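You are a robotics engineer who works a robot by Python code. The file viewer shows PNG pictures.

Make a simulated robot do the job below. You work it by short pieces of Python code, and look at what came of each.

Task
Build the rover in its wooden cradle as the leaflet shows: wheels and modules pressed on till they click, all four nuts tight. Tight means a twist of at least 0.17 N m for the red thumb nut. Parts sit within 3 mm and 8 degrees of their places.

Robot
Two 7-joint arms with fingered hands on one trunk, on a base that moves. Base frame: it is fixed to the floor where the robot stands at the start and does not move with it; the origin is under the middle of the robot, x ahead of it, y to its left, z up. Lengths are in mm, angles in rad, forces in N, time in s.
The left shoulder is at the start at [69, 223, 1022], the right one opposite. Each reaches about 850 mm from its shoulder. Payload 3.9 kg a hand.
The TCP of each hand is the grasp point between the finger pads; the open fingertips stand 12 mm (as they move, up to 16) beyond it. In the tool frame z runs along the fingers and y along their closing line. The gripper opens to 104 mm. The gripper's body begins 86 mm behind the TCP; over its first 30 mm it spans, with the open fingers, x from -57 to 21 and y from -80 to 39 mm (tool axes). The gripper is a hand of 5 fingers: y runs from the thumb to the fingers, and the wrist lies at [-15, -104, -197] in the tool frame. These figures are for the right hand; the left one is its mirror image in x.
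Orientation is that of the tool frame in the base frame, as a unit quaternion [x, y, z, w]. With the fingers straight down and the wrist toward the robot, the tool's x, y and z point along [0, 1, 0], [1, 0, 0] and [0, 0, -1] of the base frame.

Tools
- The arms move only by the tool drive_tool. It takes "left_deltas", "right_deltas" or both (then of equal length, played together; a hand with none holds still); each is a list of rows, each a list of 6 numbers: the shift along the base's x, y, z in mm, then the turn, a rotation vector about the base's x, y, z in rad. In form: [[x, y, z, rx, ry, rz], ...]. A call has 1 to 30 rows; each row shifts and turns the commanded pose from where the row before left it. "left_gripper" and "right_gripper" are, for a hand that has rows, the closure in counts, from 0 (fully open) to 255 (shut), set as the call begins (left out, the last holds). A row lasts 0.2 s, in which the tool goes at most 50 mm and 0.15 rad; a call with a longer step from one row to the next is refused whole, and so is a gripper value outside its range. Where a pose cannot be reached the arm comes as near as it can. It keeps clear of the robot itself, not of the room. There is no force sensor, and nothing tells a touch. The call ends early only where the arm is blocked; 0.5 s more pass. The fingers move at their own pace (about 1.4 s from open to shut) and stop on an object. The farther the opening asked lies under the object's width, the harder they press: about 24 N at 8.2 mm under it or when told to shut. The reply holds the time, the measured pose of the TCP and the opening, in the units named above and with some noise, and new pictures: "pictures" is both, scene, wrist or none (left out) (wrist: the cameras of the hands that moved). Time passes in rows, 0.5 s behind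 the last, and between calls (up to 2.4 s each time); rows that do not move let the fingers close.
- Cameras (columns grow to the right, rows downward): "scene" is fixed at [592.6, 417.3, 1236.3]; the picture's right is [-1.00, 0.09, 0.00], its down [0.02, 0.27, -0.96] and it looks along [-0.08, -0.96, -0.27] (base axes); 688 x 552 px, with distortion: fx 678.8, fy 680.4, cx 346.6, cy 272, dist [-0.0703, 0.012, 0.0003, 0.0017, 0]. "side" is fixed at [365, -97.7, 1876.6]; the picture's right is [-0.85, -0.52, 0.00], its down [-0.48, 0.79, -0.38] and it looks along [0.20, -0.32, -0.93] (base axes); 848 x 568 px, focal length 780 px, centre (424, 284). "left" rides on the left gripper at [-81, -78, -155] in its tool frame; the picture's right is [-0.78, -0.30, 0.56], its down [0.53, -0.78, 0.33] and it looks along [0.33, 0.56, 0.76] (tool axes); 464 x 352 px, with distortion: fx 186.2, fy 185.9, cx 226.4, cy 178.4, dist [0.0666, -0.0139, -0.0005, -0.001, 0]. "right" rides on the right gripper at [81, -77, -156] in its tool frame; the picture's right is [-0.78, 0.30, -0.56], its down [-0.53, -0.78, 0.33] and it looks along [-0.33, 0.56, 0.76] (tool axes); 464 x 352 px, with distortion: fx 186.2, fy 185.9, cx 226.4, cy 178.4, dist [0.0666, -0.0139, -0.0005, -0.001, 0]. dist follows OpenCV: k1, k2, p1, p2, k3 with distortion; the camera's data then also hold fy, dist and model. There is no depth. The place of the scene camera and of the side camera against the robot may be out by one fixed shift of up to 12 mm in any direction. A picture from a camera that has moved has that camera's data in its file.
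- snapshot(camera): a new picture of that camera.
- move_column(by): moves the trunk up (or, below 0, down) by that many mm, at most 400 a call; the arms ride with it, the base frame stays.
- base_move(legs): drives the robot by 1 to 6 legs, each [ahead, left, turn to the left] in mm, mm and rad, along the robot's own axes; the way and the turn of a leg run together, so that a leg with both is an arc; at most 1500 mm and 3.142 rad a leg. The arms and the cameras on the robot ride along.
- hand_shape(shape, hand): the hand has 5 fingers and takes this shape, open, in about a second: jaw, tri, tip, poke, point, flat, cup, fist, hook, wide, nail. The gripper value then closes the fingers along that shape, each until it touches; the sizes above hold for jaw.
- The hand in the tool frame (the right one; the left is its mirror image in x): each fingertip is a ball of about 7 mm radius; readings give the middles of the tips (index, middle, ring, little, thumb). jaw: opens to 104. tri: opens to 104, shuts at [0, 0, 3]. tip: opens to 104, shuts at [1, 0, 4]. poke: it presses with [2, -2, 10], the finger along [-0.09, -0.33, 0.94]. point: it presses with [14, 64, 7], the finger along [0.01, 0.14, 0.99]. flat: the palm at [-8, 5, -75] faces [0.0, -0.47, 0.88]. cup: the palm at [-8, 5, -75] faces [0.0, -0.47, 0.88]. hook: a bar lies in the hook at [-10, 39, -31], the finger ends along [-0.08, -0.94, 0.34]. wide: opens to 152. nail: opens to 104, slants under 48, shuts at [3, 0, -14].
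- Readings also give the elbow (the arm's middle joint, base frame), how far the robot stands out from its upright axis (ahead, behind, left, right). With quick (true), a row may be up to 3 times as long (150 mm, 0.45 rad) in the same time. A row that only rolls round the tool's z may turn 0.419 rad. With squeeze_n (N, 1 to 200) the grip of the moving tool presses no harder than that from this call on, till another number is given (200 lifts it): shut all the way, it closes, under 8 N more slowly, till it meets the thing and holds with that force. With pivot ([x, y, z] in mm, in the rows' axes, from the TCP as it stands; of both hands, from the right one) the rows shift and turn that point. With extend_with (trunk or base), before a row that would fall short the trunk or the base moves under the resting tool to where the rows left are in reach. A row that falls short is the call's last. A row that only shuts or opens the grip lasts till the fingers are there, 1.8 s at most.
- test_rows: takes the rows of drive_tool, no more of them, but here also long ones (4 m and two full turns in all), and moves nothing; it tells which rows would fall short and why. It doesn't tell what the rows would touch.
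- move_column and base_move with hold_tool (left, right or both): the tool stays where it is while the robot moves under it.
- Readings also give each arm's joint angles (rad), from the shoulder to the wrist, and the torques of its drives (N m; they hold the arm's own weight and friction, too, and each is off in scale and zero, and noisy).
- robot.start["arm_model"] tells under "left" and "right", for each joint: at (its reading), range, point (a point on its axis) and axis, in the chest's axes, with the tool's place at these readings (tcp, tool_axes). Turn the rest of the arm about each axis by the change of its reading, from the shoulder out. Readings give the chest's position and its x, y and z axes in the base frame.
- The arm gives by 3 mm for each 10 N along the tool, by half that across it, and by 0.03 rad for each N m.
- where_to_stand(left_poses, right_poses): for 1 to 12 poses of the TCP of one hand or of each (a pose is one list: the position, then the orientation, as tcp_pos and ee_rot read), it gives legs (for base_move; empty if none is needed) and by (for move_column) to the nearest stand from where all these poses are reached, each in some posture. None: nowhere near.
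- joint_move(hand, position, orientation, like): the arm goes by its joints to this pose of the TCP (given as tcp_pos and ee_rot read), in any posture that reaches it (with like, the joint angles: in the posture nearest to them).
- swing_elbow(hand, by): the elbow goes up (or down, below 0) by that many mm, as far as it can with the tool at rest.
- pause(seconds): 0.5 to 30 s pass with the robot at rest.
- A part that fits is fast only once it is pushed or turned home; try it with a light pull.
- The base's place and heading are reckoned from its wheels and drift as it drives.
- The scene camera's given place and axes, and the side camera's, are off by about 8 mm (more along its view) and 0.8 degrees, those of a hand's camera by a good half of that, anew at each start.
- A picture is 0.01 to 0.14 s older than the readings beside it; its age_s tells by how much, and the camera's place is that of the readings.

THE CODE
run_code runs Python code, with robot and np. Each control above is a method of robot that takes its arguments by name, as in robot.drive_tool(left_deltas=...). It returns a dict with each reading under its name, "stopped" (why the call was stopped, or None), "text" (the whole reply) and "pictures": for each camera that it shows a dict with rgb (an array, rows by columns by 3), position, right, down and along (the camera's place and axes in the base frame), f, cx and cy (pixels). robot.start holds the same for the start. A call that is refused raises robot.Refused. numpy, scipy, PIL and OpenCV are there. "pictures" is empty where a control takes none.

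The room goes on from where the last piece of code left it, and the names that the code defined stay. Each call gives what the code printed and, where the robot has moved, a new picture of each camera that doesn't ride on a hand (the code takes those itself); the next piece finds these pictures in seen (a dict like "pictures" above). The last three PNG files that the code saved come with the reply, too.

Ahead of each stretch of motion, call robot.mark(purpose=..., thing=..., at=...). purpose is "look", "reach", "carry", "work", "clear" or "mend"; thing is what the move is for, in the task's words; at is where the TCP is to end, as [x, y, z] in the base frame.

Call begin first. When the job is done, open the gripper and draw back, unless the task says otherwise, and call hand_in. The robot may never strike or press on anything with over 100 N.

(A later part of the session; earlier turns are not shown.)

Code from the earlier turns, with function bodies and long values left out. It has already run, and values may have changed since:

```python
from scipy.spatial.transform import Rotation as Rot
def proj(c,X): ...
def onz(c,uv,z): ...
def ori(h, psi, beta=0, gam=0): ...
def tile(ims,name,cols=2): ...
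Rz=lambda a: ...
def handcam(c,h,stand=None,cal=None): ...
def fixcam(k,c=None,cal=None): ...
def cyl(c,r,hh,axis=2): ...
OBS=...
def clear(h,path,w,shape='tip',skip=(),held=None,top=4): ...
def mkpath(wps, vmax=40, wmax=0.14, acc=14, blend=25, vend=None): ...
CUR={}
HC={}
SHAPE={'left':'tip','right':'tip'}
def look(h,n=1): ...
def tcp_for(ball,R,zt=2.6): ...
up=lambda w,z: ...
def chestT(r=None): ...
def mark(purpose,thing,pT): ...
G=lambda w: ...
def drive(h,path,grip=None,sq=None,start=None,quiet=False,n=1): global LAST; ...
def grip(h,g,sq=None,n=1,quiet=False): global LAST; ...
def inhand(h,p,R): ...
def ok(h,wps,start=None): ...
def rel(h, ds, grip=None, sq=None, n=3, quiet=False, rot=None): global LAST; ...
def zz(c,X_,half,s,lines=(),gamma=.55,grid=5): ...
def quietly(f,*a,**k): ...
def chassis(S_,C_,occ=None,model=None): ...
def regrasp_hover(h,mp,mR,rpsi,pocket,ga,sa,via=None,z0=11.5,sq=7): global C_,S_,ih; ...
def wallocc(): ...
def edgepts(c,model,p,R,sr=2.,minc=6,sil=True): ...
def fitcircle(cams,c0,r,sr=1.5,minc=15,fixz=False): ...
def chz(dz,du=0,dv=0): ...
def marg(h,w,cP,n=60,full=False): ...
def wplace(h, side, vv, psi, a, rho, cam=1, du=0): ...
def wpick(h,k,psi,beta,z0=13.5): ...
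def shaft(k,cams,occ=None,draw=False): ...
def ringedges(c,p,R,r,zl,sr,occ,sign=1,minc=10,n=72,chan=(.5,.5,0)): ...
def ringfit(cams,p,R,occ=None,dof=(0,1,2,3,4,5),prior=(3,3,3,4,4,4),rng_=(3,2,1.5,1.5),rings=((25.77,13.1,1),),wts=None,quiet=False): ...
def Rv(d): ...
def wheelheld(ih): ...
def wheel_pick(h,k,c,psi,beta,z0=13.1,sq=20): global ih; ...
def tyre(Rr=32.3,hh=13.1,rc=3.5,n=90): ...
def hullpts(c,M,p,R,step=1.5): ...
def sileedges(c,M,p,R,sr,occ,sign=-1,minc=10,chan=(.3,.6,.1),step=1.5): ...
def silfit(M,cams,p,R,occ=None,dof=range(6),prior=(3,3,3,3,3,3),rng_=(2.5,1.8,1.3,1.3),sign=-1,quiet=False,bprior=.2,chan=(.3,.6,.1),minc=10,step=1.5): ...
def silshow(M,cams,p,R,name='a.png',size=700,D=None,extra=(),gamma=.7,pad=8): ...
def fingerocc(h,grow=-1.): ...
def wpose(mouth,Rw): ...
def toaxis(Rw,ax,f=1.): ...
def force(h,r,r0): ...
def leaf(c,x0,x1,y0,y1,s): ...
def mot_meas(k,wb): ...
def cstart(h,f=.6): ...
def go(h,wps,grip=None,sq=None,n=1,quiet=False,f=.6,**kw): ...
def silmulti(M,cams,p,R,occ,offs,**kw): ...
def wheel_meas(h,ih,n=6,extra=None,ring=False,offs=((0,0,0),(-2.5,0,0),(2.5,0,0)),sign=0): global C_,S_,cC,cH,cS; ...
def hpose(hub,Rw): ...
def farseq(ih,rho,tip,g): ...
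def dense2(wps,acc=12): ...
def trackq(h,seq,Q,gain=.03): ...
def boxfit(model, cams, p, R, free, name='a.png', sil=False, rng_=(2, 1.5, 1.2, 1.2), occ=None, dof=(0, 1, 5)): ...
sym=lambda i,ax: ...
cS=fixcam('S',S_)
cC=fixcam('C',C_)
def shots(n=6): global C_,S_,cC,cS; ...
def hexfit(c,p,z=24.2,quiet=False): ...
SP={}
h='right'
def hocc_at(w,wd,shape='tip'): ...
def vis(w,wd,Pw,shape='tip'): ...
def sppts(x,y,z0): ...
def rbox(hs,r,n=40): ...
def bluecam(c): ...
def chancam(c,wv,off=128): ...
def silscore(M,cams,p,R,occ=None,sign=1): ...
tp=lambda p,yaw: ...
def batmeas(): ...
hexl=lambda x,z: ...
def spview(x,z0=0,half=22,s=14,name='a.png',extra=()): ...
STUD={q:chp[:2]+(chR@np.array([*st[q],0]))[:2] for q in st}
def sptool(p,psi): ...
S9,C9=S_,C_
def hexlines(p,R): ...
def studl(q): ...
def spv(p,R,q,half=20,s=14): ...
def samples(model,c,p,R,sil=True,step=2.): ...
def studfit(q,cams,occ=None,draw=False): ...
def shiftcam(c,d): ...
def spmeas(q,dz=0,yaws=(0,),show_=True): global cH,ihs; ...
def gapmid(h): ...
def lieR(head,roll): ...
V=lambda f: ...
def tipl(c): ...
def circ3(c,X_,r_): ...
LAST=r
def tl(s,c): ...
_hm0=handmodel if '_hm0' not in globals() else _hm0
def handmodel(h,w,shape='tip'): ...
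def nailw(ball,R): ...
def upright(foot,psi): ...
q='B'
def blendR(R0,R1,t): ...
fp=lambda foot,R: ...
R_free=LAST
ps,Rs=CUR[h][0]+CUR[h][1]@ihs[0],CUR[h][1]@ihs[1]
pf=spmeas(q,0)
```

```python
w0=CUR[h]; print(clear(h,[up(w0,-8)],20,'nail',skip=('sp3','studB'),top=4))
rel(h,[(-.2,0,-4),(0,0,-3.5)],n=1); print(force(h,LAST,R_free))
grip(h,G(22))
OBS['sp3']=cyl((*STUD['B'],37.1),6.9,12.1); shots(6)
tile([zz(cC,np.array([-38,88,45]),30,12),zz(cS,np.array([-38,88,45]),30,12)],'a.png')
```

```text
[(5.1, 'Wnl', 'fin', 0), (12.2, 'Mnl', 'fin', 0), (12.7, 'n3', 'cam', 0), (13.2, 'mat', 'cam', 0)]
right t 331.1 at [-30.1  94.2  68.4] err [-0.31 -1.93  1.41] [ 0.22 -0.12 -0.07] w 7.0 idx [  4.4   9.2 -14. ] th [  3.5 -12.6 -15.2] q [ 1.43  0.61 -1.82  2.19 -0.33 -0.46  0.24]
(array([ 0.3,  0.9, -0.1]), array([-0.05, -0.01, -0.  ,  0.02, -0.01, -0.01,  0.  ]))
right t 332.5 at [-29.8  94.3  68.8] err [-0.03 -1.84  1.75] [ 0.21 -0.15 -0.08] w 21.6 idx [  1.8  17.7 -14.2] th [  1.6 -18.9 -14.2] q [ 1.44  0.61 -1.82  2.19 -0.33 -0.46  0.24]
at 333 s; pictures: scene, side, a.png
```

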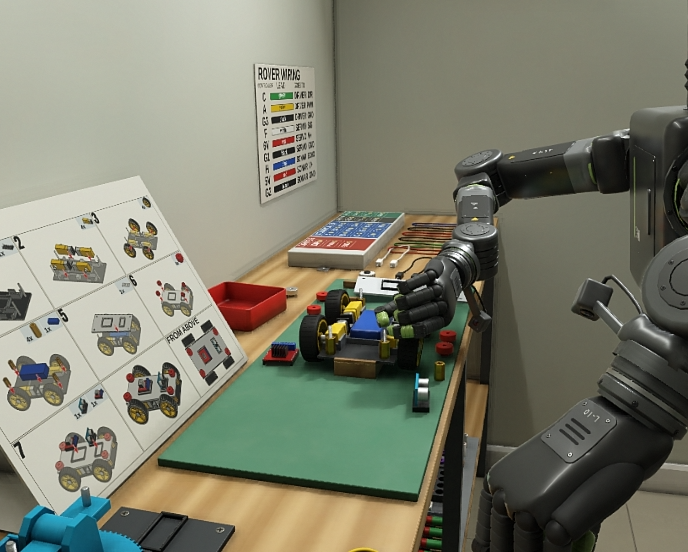

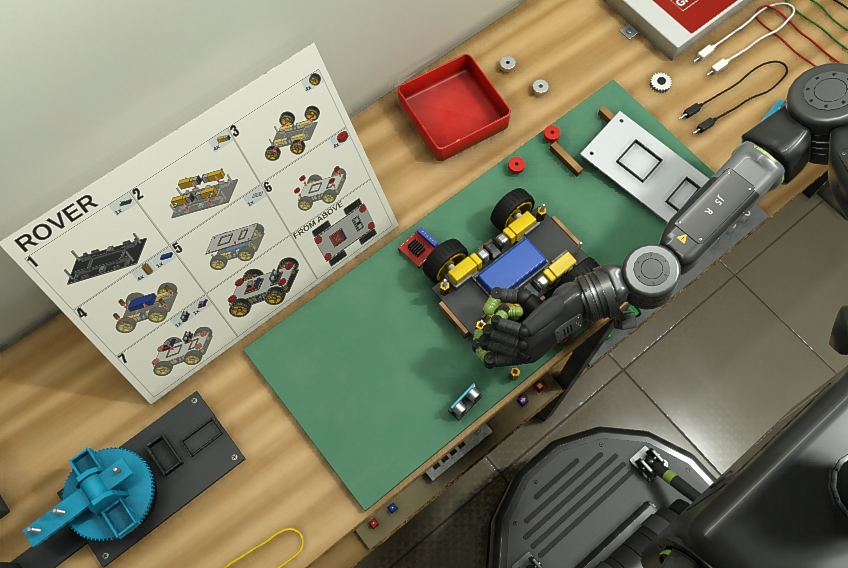

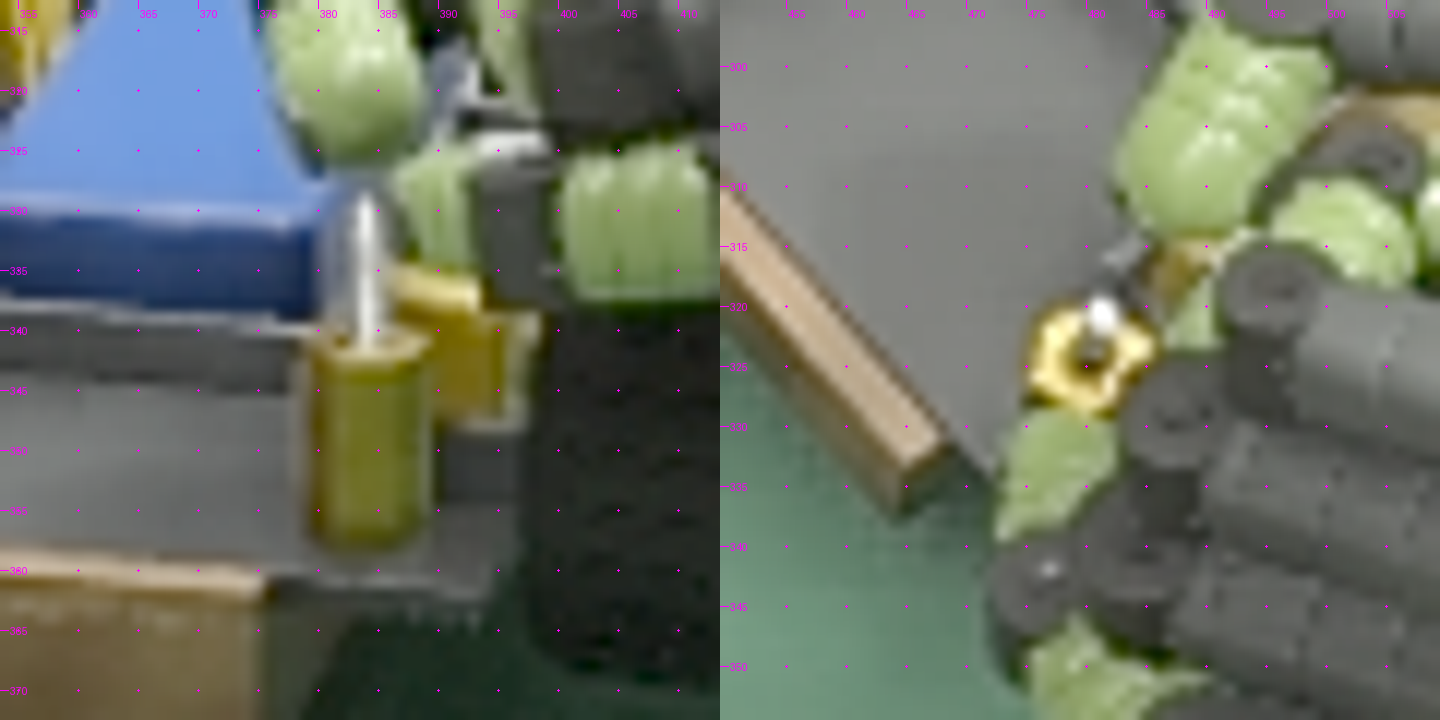

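```python
k='sp4'; w0=CUR[h]
wg=tcp_for([SP[k][0],SP[k][1],18.],ori(h,95,3),3.3); wh=up(wg,58)
seq=[up(w0,22),(np.array([-62,95,108.]),blendR(w0[1],wh[1],.45)),wh]
path=mkpath([w0]+seq,blend=16)
c_=clear(h,path,22,'nail',skip=('sp3',)); c2=clear(h,[wh],104,'jaw'); o_=ok(h,path+[wg]); print(len(path),o_,c_,c2)
if o_ and c_[0][0]>4 and c2[0][0]>5:
    mark('reach','spacer',wg[0])
    drive(h,path,start=cstart(h))
    r=robot.hand_shape(shape='tri',hand='right'); LAST=r; SHAPE[h]='tri'; print(r['right_fingertips'],r['right_width'])
    shots(4); look(h,4)
    tile([zz(cC,wh[0]+[0,0,30],70,5,grid=10),zz(cS,wh[0],70,5,grid=10)],'a.png')
```

```text
13 True [(16.5, 'studB', 'tip', 0), (18.4, 'Wnl', 'tip', 0), (19.9, 'n3', 'cam', 0), (25.5, 'mat', 'cam', 0)] [(24.0, 'Wnl', 'tip', 0), (42.3, 'sonb', 'tip', 0), (42.9, 'son', 'tip', 0), (51.4, 'Mnls', 'tip', 0)]
right t 335.6 at [-110.5   87.4   78. ] err [-0.32 -1.07 -1.26] [-0.29 -0.03 -0.05] w 21.6 idx [  1.6  17.3 -13.2] th [  1.6 -18.9 -14.2] q [ 2.18  0.27 -2.06  2.02  1.98 -0.44 -0.17]
[[7.8, 56.9, 3.4], [-9.5, 52.4, 4.2], [-24.3, -6.9, -56.2], [-36.9, -8.5, -62.6], [0.8, -59.0, 1.5]] 91.9
at 337 s; pictures: scene, side, a.png
```

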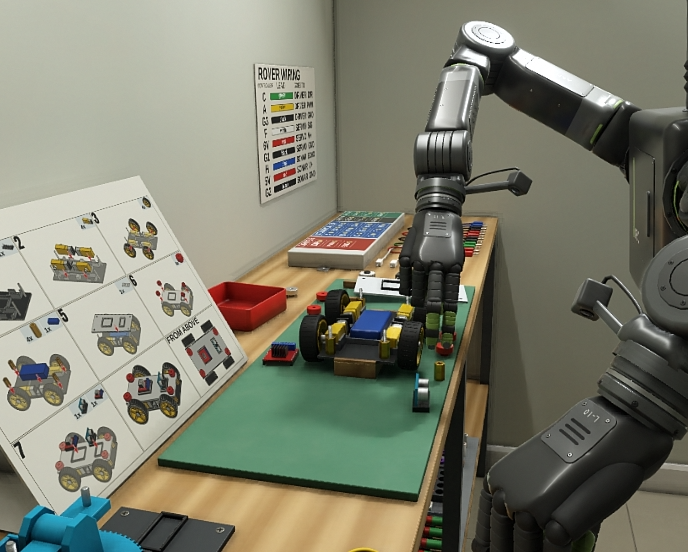

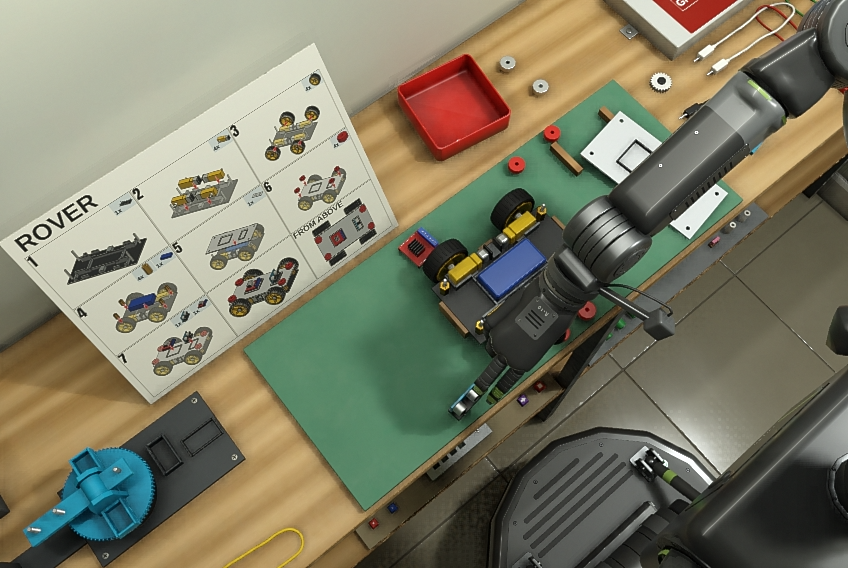

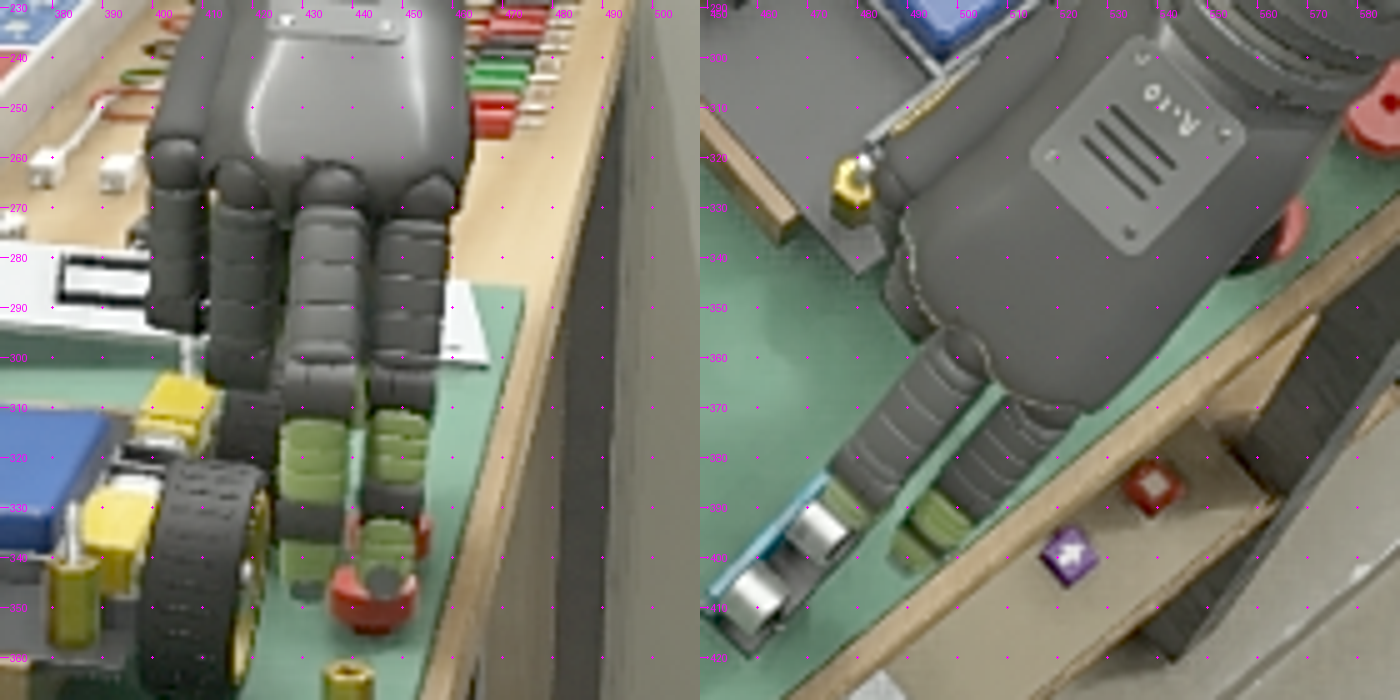

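```python
_hm1=handmodel if '_hm1' not in globals() else _hm1
def handmodel(h,w,shape='tip'):
    if shape!='tri': return _hm1(h,w,shape)
    S,t=_hm0(h,w,'tip'); J,tj=_hm0(h,w,'jaw'); sx=1 if h=='right' else -1
    k=np.ones(len(S),bool); k[:21]=False
    F=J[:20].copy(); F[:,0]+=sx*1.8*(F[:,2]>-50)
    return np.vstack([F,S[k]]),np.r_[tj[:20],t[k]]
S_t,t_t=handmodel(h,24,'tri'); print(np.c_[S_t.round(0),t_t][:32].tolist())
wg=(np.array([SP[k][0],SP[k][1],18.])-ori(h,95,3)@[-.6,0,3.3],ori(h,95,3))
print(clear(h,[wg],24,'tri',skip=(k,'mat','table')))
path=mkpath([CUR[h],up(wg,17)],vmax=9,acc=5)
drive(h,path,grip=G(24),start=cstart(h),n=8); R_free=LAST; print(LAST['right_fingertips'])
def tips3(h): return CUR[h][0]+np.array(LAST[h+'_fingertips'])[[0,1,4]]@CUR[h][1].T
def tipl(c): return [np.array(circ3(c,X_,r_)) for X_,r_ in zip(tips3(h),(6.9,7.1,7.6))]
shots(8); cH=handcam(HC[h],h); print(tips3(h))
tile([zz(c,np.array([*SP[k][:2],26]),28,10,lines=[hexl(SP[k],24.2),hexl(SP[k],0)]+tipl(c),gamma=.7) for c in (cS,cC,cH)],'a.png',cols=3)
```

```text
[['8.0', '19.0', '3.0', '7.0', 'tip'], ['8.0', '22.0', '-2.0', '7.0', 'tip'], ['8.0', '25.0', '-7.0', '8.0', 'tip'], ['8.0', '28.0', '-12.0', '8.0', 'tip'], ['8.0', '28.0', '-12.0', '8.0', 'fin'], ['8.0', '29.0', '-27.0', '9.0', 'fin'], ['8.0', '30.0', '-41.0', '9.0', 'fin'], ['8.0', '30.0', '-41.0', '10.0', 'fin'], ['8.0', '28.0', '-64.0', '10.0', 'fin'], ['11.0', '26.0', '-86.0', '11.0', 'fin'], ['-9.0', '19.0', '4.0', '7.0', 'tip'], ['-9.0', '25.0', '-1.0', '7.0', 'tip'], ['-9.0', '32.0', '-6.0', '8.0', 'tip'], ['-9.0', '38.0', '-11.0', '8.0', 'tip'], ['-9.0', '38.0', '-11.0', '8.0', 'fin'], ['-9.0', '42.0', '-26.0', '9.0', 'fin'], ['-9.0', '45.0', '-41.0', '9.0', 'fin'], ['-9.0', '45.0', '-41.0', '10.0', 'fin'], ['-10.0', '35.0',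 '-63.0', '10.0', 'fin'], ['-9.0', '26.0', '-86.0', '11.0', 'fin'], ['-26.0', '30.0', '-39.0', '9.0', 'curl'], ['-26.0', '29.0', '-55.0', '10.0', 'curl'], ['-26.0', '27.0', '-70.0', '10.0', 'curl'], ['-26.0', '26.0', '-86.0', '11.0', 'curl'], ['-26.0', '30.0', '-39.0', '9.0', 'curl'], ['-26.0', '20.0', '-40.0', '9.0', 'curl'], ['-25.0', '10.0', '-41.0', '8.0', 'curl'], ['-25.0', '0.0', '-42.0', '8.0', 'curl'], ['-25.0', '-5.0', '-59.0', '8.0', 'curl'], ['-41.0', '24.0', '-52.0', '9.0', 'curl'], ['-41.0', '25.0', '-63.0', '10.0', 'curl'], ['-41.0', '25.0', '-75.0', '10.0', 'curl']]
[(4.2, 'Wnl', 'curl', 0), (6.3, 'son', 'fin', 0), (11.8, 'sonb', 'fin', 0), (29.0, 'studB', 'curl', 0)]
right t 338.7 at [-111.    86.3   38.1] err [-0.24 -2.13 -0.17] [0.17 0.06 0.  ] w 26.9 idx [ 8.6 19.5  4. ] th [  0.4 -22.    2.8] q [ 2.14  0.23 -2.15  2.03  1.86 -0.33 -0.1 ]
[[8.6, 19.5, 4.0], [-8.9, 19.0, 4.5], [-25.2, -7.2, -54.4], [-35.3, -8.2, -62.2], [0.4, -22.0, 2.8]]
[[-121.07  105.     33.72]
 [-103.59  106.03   34.12]
 [-109.36   64.36   35.21]]
at 339 s; pictures: scene, side, a.png
```

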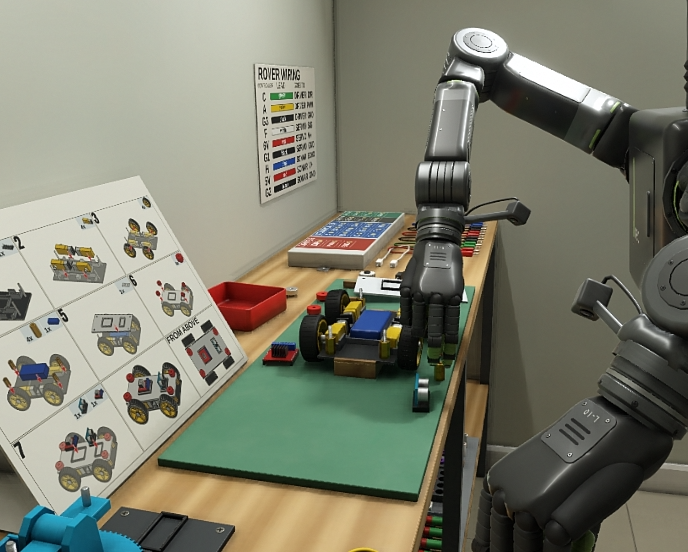

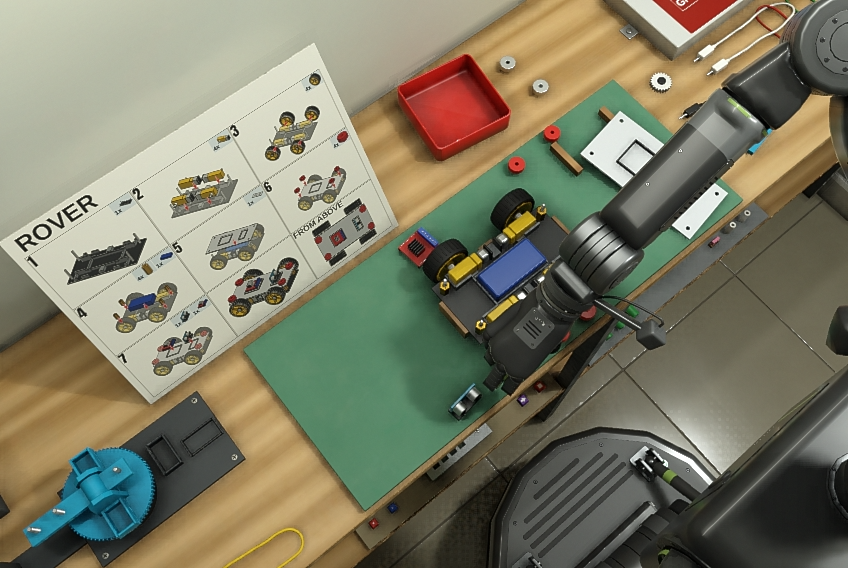

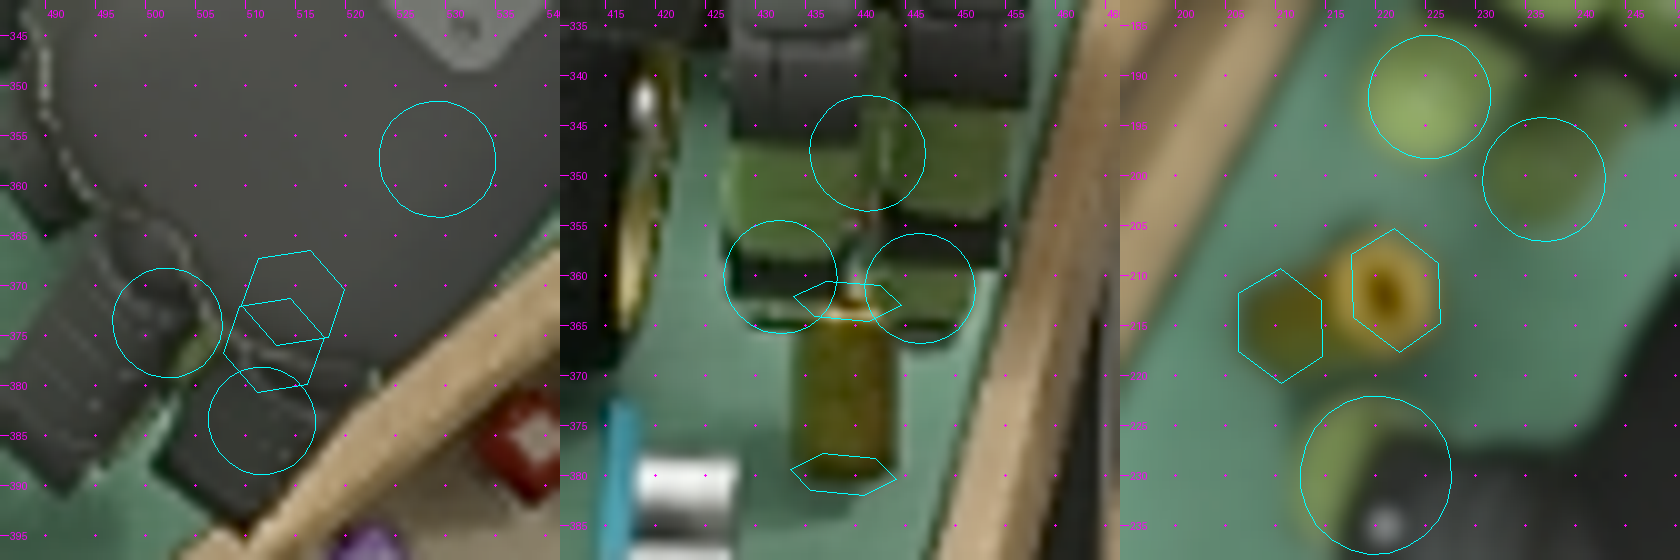

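```python
rel(h,[(.4,.8,-7),(0,0,-5.5),(0,0,-3.5)],quiet=True,n=4); loc=CUR[h][1].T@(np.array([*SP[k][:2],18])-CUR[h][0]); print(tips3(h),loc,force(h,LAST,R_free))
if abs(loc[0]+.2)<2 and abs(loc[1]-1)<1.6:
    grip(h,255,sq=4,n=6); print(LAST['right_fingertips'],tips3(h))
shots(8); cH=handcam(HC[h],h)
tile([zz(c,np.array([*SP[k][:2],16]),24,12,lines=L,gamma=.7) for L in (1,0) for c in (cC,cH) for L in [[hexl(SP[k],24.2),hexl(SP[k],0)]+tipl(c) if L else []]],'a.png',cols=2)
```

```text
[[-120.45  105.87   18.1 ]
 [-103.12  107.17   18.88]
 [-108.74   67.33   19.65]] [-0.28  1.28  4.47] (array([-0.3,  0.6, -1.1]), array([ 0.21, -0.05, -0.22,  0.29, -0.11,  0.05,  0.01]))
right t 341.4 at [-110.4   86.9   21.9] err [-0.06 -2.34 -0.35] [ 0.23  0.11 -0.02] w 7.3 idx [8.7 7.8 5. ] th [ -0.2 -12.4   2.6] q [ 2.1   0.21 -2.17  2.02  1.78 -0.3  -0.04]
[[8.7, 7.8, 5.0], [-7.8, 10.7, 4.1], [-25.3, -6.8, -60.0], [-36.2, -8.4, -65.0], [-0.2, -12.4, 2.6]] [[-119.52   93.94   16.51]
 [-103.4    98.25   18.26]
 [-109.03   74.57   19.28]]
at 341 s; pictures: scene, side, a.png
```

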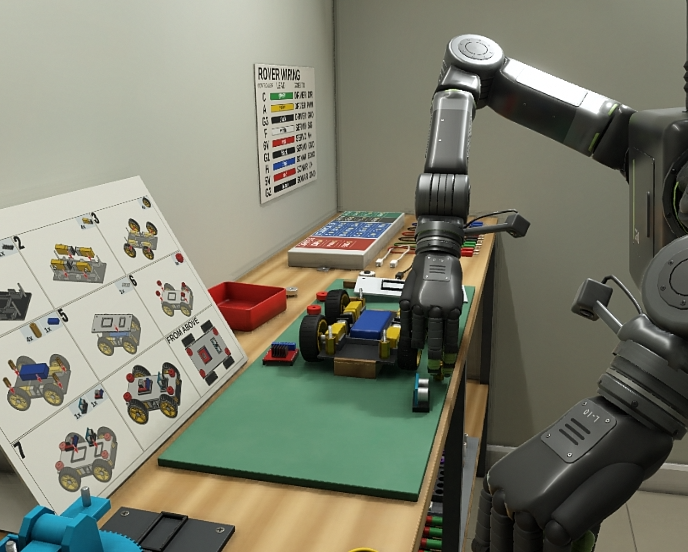

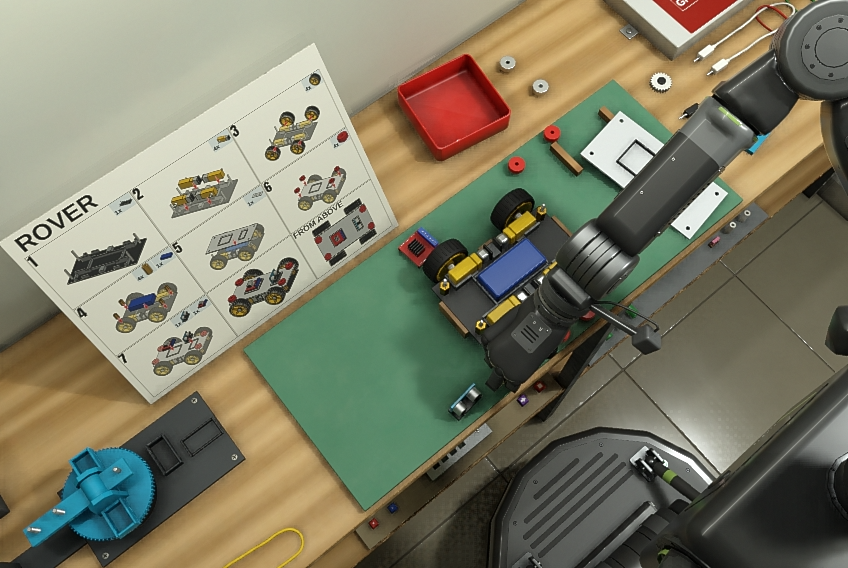

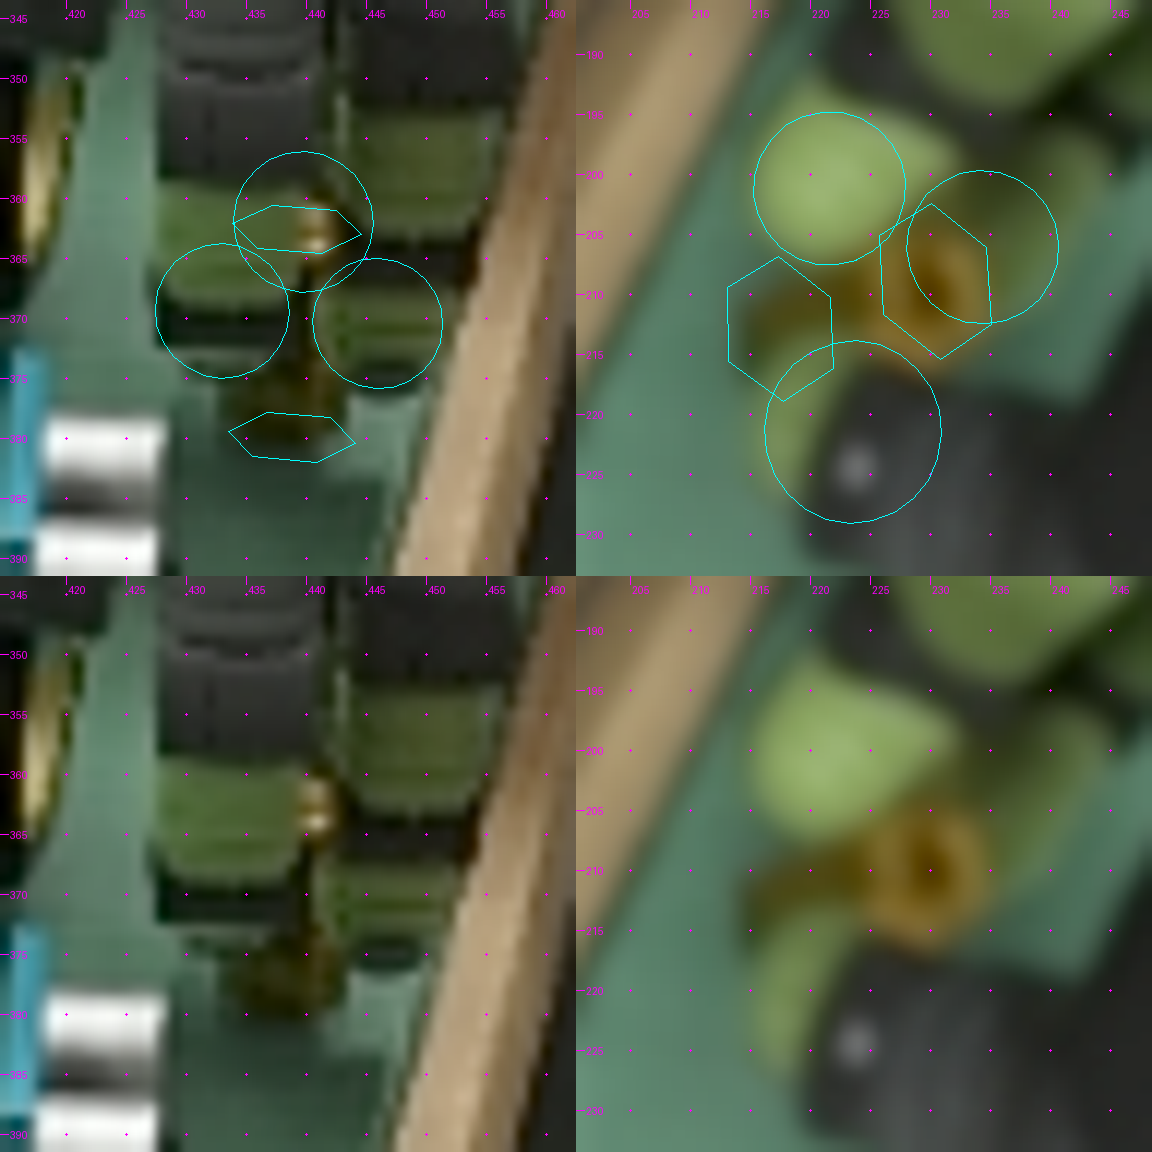

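```python
ihs=inhand(h,[-109.3,88.0,.5],Rot.from_rotvec(np.radians([0,-2,0])).as_matrix()@Rz(np.radians(30))); q='D'; w0=CUR[h]; cP=chestT()
for psi in (40,50,60,70,80):
    zmin=next((z for z in range(26,60) if clear(h,[sptool((*STUD[q],z),psi)],20,'tri',skip=('studD',),top=1)[0][0]>1),99); w=sptool((*STUD[q],67),psi)
    print(psi,zmin,vis(w,9,sppts(*STUD[q],67),'tri'),vis(w,9,sppts(*STUD[q],86),'tri'),marg(h,w,cP))
seq=[sptool((-110,88,45),95),sptool((-90,55,84),87),sptool((-45,-55,84),62),sptool((*STUD[q],80),55),sptool((*STUD[q],67.5),55)]
path=mkpath([w0]+seq,vmax=38,blend=18)
held=np.c_[ihs[0]+np.array([[0,0,z] for z in (5,12,19)])@ihs[1].T,np.full(3,7.)]
print(len(path),ok(h,path+[sptool((*STUD[q],36),55)]),clear(h,path[:-1],9,'tri',skip=('mat','table',k),held=held),trackq(h,[w0]+seq+[sptool((*STUD[q],36),55)],LAST['right_joint angles'])[1].min(0).round(2))
```

```text
40 38 [65, 96] [80, 42] 0.22
50 38 [57, 92] [84, 30] 0.26
60 38 [46, 92] [53, 11] 0.31
70 38 [30, 88] [34, 0] 0.37
80 38 [3, 92] [7, 0] 0.44
10 True [(8.7, 'studD', 'held', 8), (12.1, 'Wnl', 'curl', 0), (15.8, 'Wnr', 'held', 6), (19.3, 'son', 'fin', 0)] [0.86 0.63 0.4  0.28 1.02 1.13 2.53]
at 341 s; pictures: scene, side
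```

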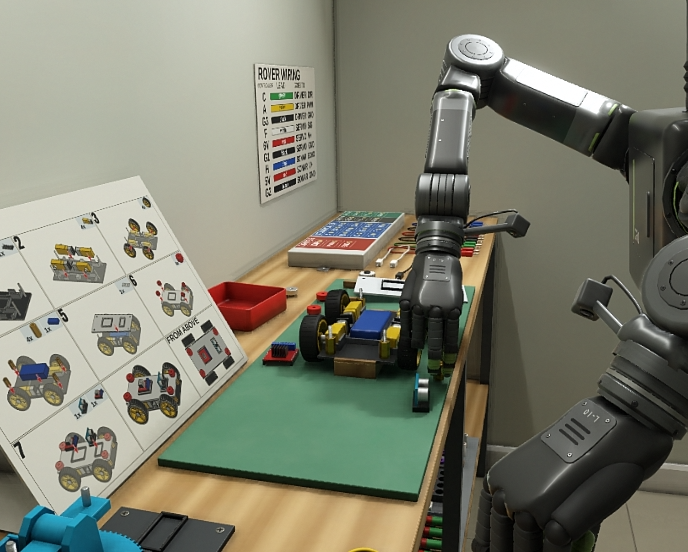

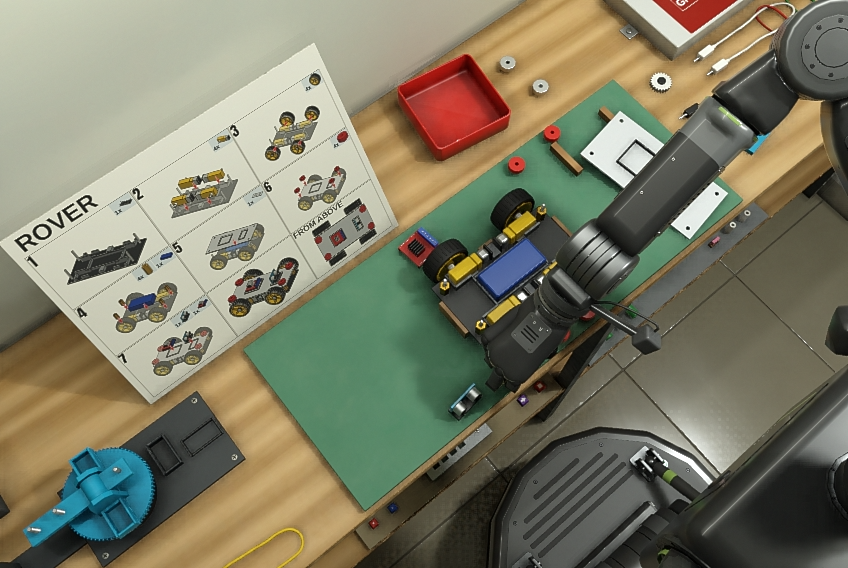

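```python
seq=[sptool((-110,88,45),95),sptool((-90,55,84),86),sptool((-45,-55,84),58),sptool((*STUD[q],80),50),sptool((*STUD[q],67),50)]
path=mkpath([w0]+seq,vmax=38,blend=18); assert ok(h,path+[sptool((*STUD[q],38),50)])
mark('carry','spacer',sptool((*STUD[q],38),50)[0])
drive(h,path,start=cstart(h),n=8); R_free=LAST; print(LAST['right_fingertips'])
pf=spmeas(q,1,yaws=(0,-15,15,30))
```

```text
right t 344.1 at [-37.3 -86.8  89. ] err [1.34 1.06 0.63] [ 0.07 -0.16 -0.02] w 5.4 idx [8.1 5.7 3.7] th [ -0.2 -11.1   3.1] q [ 2.27  0.8  -2.17  2.26  1.34 -0.67  0.7 ]
[[8.1, 5.7, 3.7], [-9.4, 11.6, 4.4], [-25.2, -4.5, -62.1], [-36.1, -7.2, -67.3], [-0.2, -11.1, 3.1]]
pred [-35.69 -86.81  67.63]
72.4 [-36.8  -89.82  65.43] [0.03 0.03 1.  ] -23.0
71.9 [-36.81 -89.82  65.53] [0.03 0.04 1.  ] -28.2
71.0 [-36.78 -89.62  65.59] [0.03 0.03 1.  ] -20.2
69.7 [-36.91 -89.17  67.5 ] [0.02 0.04 1.  ] -25.0
stud-foot [-0.28  1.92]
at 344 s; pictures: scene, side, a.png
```

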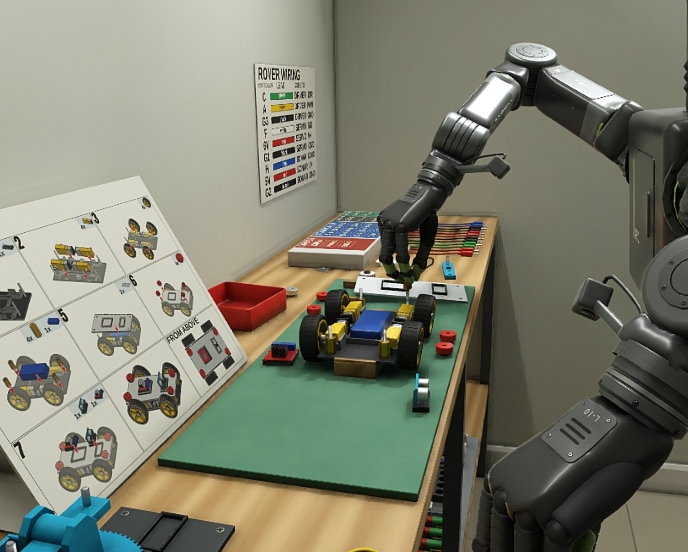

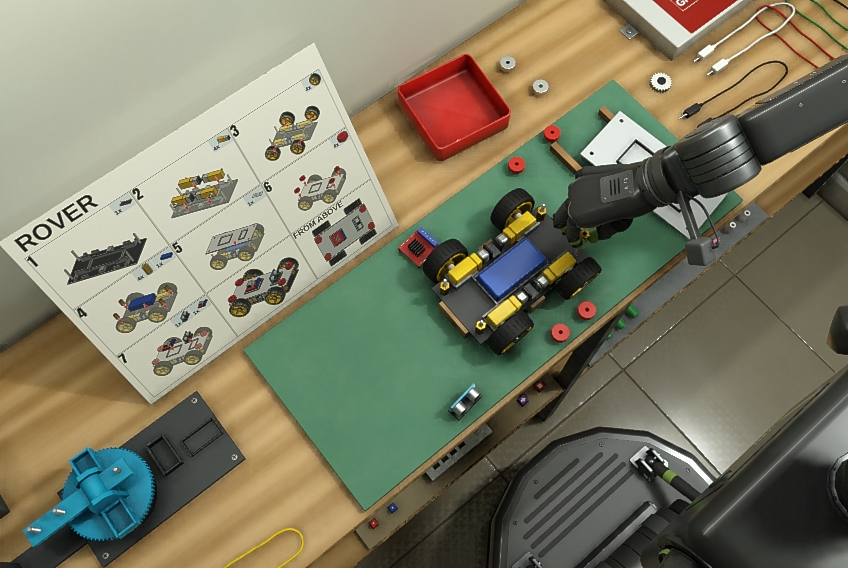

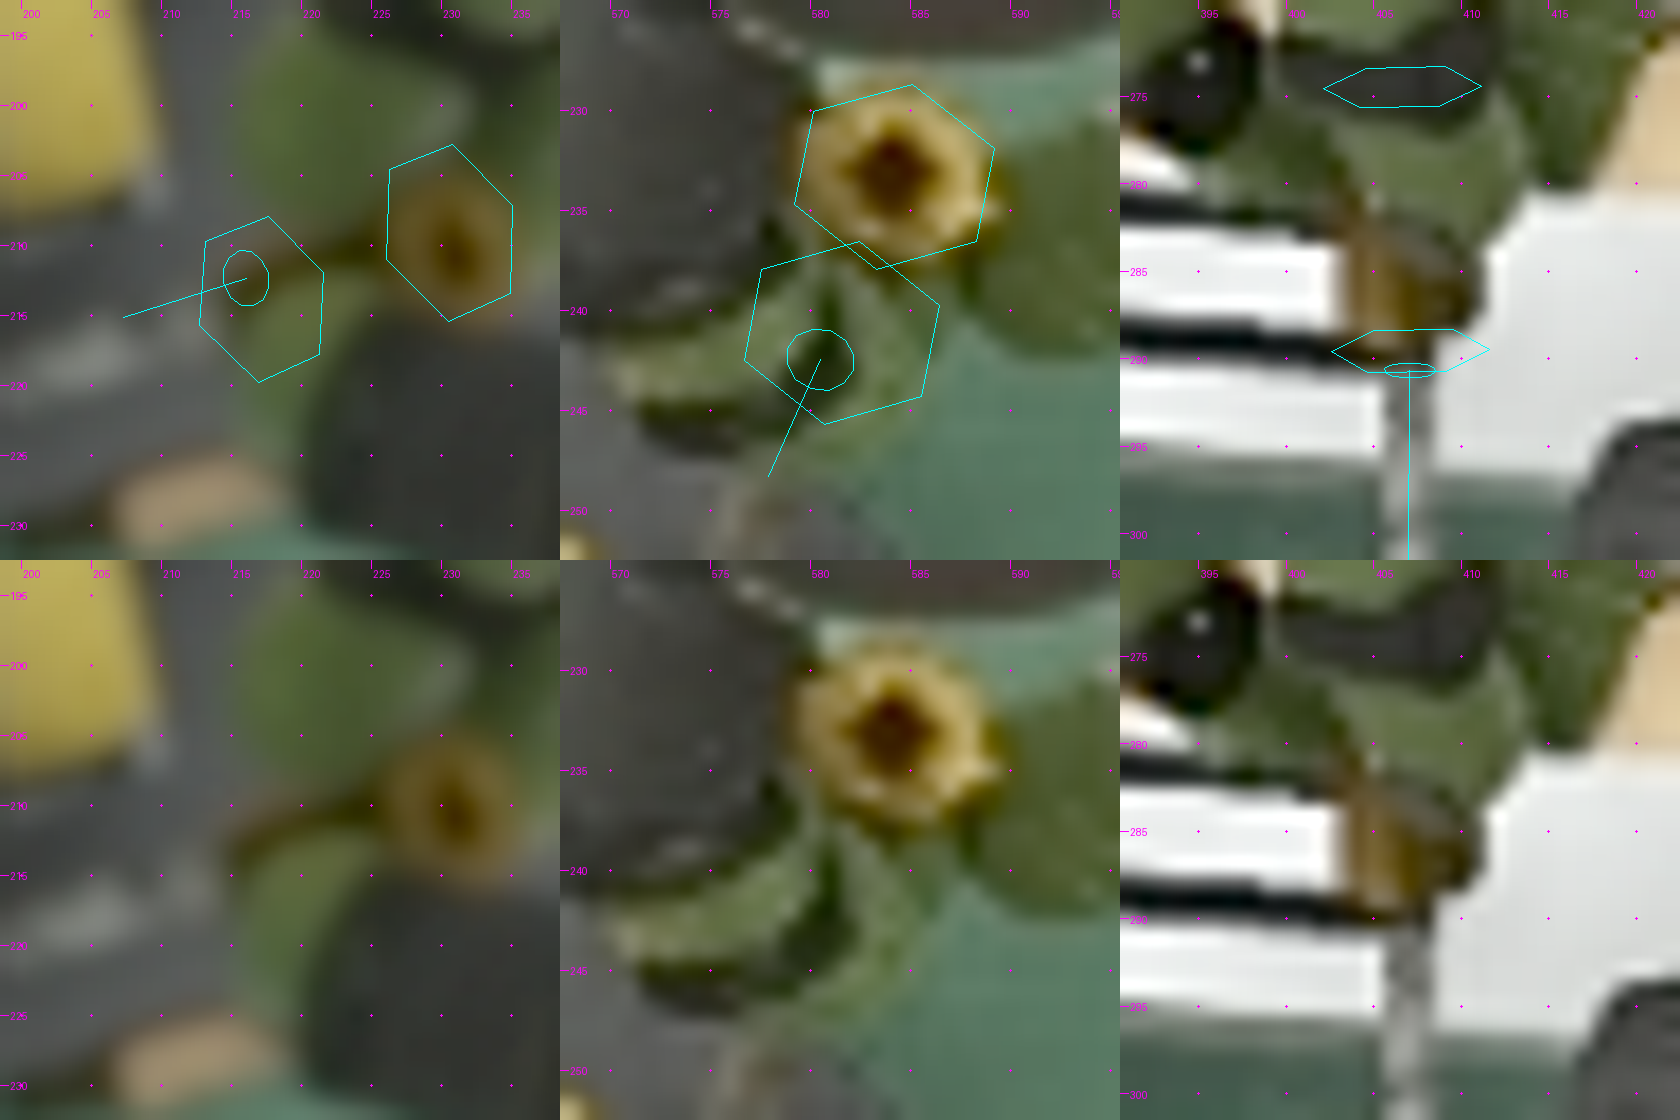

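```python
for z in (90.5,91.5,92.5): print(z,onz(cS,np.array([584.0,233.1]),z).round(2))
print(STUD[q]); print(studfit('D',[fixcam('S',S9),fixcam('C',C9)])[0])
for v in (-89,-88,-87): print(v,proj(cC,[[-37,v+6.5,z] for z in (66,67,68)]).round(1).tolist())
print(np.degrees(np.arctan2(*(cC['position'][:2]-STUD[q])[::-1])))
```

```text
90.5 [-35.78 -88.68  90.5 ]
91.5 [-36.01 -88.21  91.5 ]
92.5 [-36.23 -87.74  92.5 ]
[-37.08 -87.9 ]
fit [-37.37 -87.66   0.  ] shift [-0.29  0.24  0.  ] rot [0. 0. 0.] n [46, 37] med 0.44
[-37.37 -87.66   0.  ]
-89 [[406.4, 290.5], [406.4, 289.9], [406.4, 289.3]]
-88 [[406.3, 290.7], [406.3, 290.1], [406.3, 289.5]]
-87 [[406.2, 290.9], [406.2, 290.3], [406.2, 289.7]]
99.72336225780721
at 344 s; pictures: none, as the robot has not moved
```

```python
ihs=inhand(h,np.array([-37.3,-88.4,67]),Rot.from_rotvec(np.radians([0,3,0])).as_matrix()@Rz(np.radians(-5)))
rel(h,[(.1,.4,-1.5),(0,0,-2),(0,0,-3.3)],n=8); print(force(h,LAST,R_free),LAST['right_fingertips'])
pf=spmeas(q,0)
```

```text
right t 345.2 at [-38.9 -87.   82.3] err [-0.31  0.48  0.7 ] [ 0.1  -0.14 -0.04] w 6.0 idx [9.  5.5 2.9] th [ -0.2 -11.1   3.1] q [ 2.25  0.8  -2.18  2.26  1.31 -0.67  0.72]
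(array([-2.6, -1.4,  0.3]), array([ 0.02,  0.51, -0.32,  0.43, -0.13,  0.1 , -0.02])) [[9.0, 5.5, 2.9], [-9.3, 9.6, 1.9], [-25.2, -6.1, -62.2], [-35.7, -7.3, -68.3], [-0.2, -11.1, 3.1]]
pred [-38.86 -88.58  60.27]
62.3 [-35.33 -88.62  60.6 ] [-0.11  0.    0.99] -2.5
61.0 [-37.9  -89.78  56.78] [ 0.06 -0.01  1.  ] -15.5
57.7 [-36.47 -87.84  61.57] [-0.05 -0.    1.  ] -6.3
49.6 [-38.9  -87.54  61.46] [ 0.06 -0.01  1.  ] -21.0
stud-foot [-1.75  0.72]
at 345 s; pictures: scene, side, a.png
```

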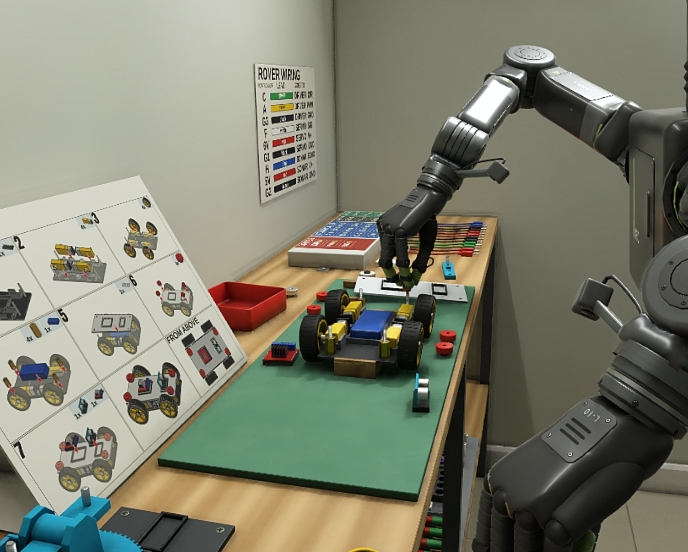

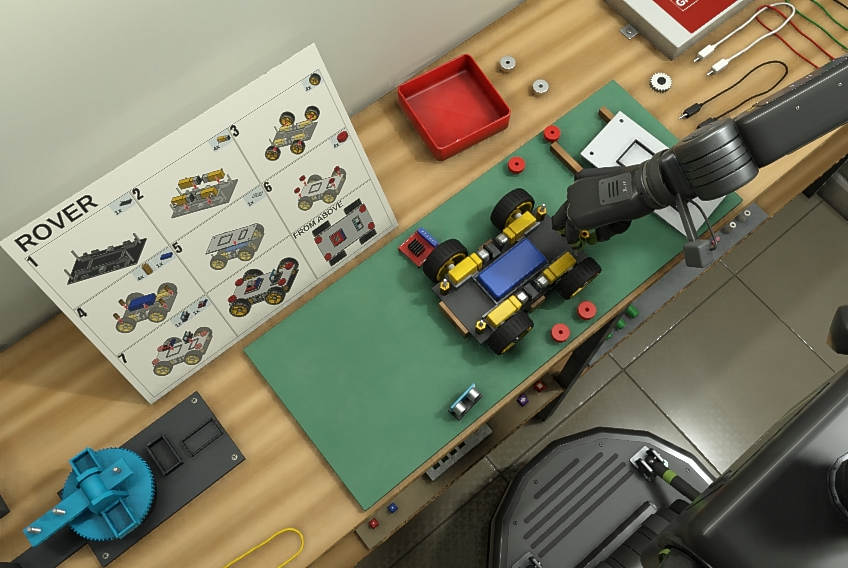

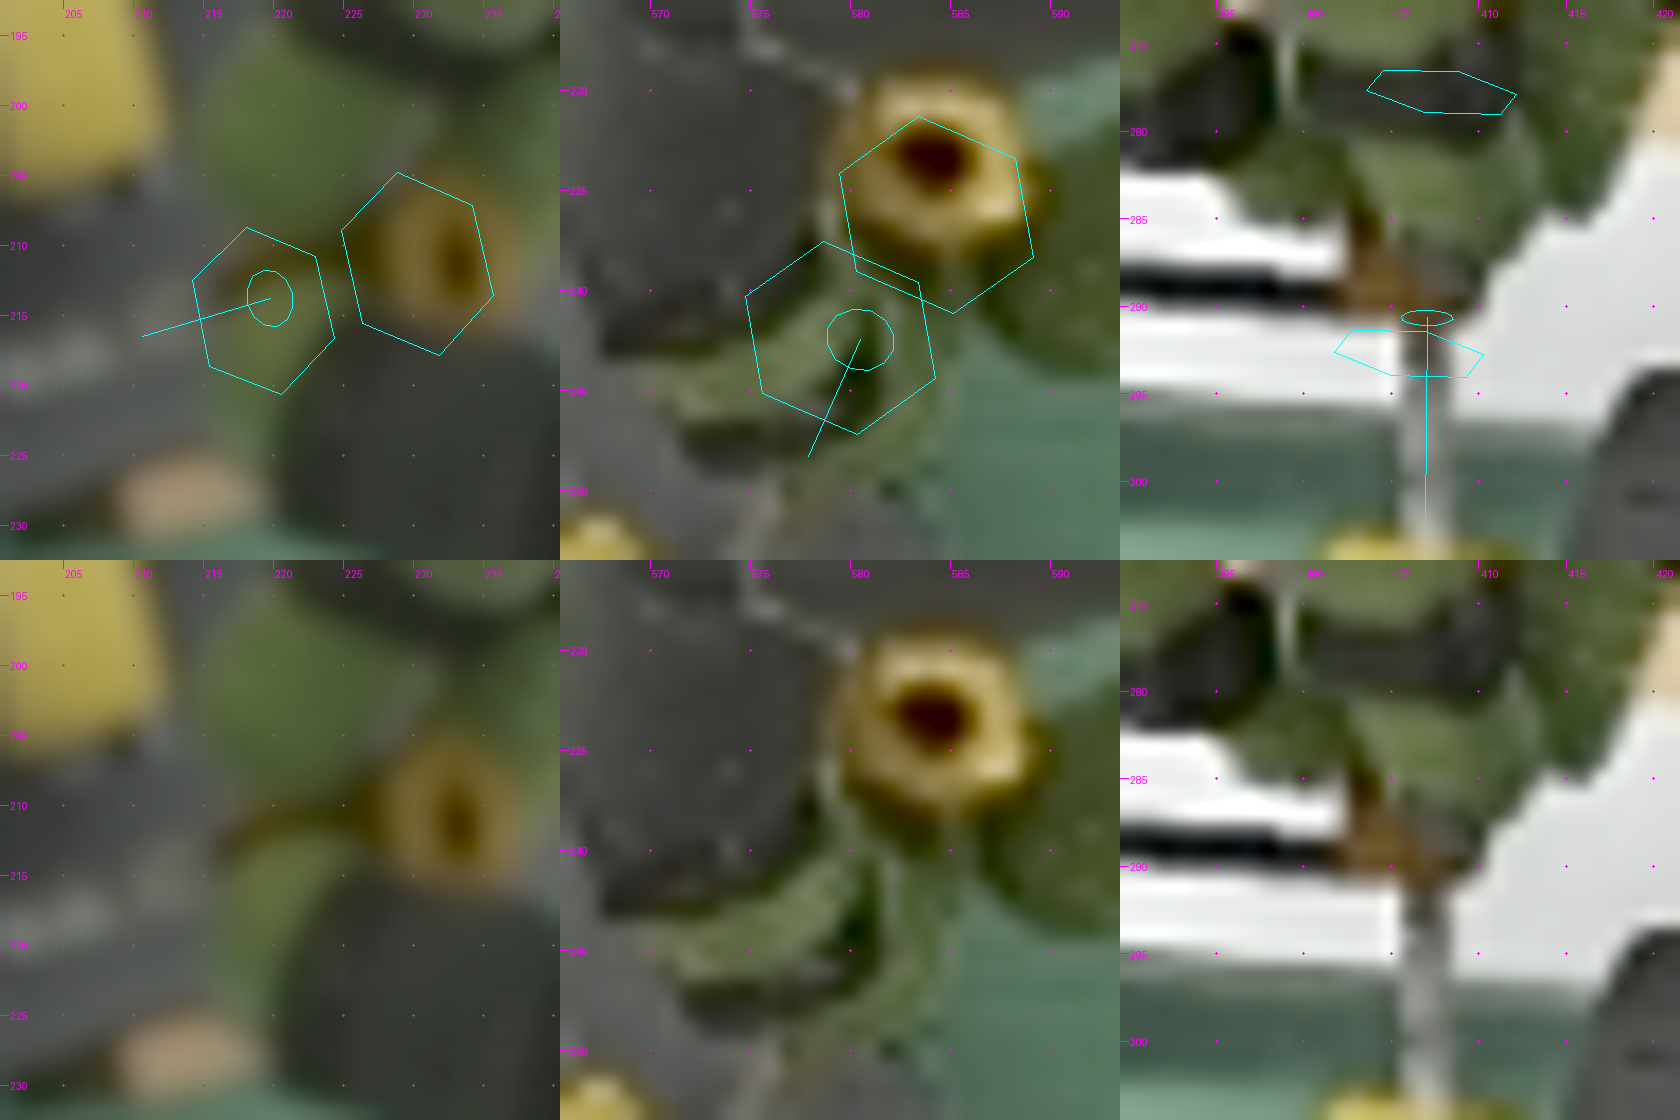

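```python
print(onz(cS,np.array([584.3,233.3]),88.3))
mark('mend','spacer',CUR[h][0]+[-1.2,1,-20])
rel(h,[(0,0,1.5),(-1.1,1.0,0),(0,0,-1.5)],n=8); print(force(h,LAST,R_free),LAST['right_fingertips'])
shots(12); cH=handcam(HC[h],h)
def rawv(q,z=70): tile([zz(c,np.array([*STUD[q],z]),hf,560/2/hf,lines=studl(q)[:1],gamma=.6) for c,hf in ((cH,20),(cS,14),(cC,16))],'a.png',cols=3)
rawv(q)
```

```text
[-35.74 -89.83  88.3 ]
right t 346.2 at [-40.1 -86.6  83.2] err [-0.41 -0.08  1.61] [ 0.12 -0.1  -0.02] w 6.2 idx [7.8 4.4 3.1] th [ -0.2 -11.1   3.1] q [ 2.25  0.8  -2.18  2.26  1.3  -0.67  0.72]
(array([-1.2, -1.4,  0.8]), array([-0.28,  0.8 , -0.04,  0.48, -0.16,  0.07,  0.04])) [[7.8, 4.4, 3.1], [-9.3, 9.6, 1.9], [-25.2, -6.1, -62.2], [-35.7, -7.3, -68.3], [-0.2, -11.1, 3.1]]
at 346 s; pictures: scene, side, a.png
```

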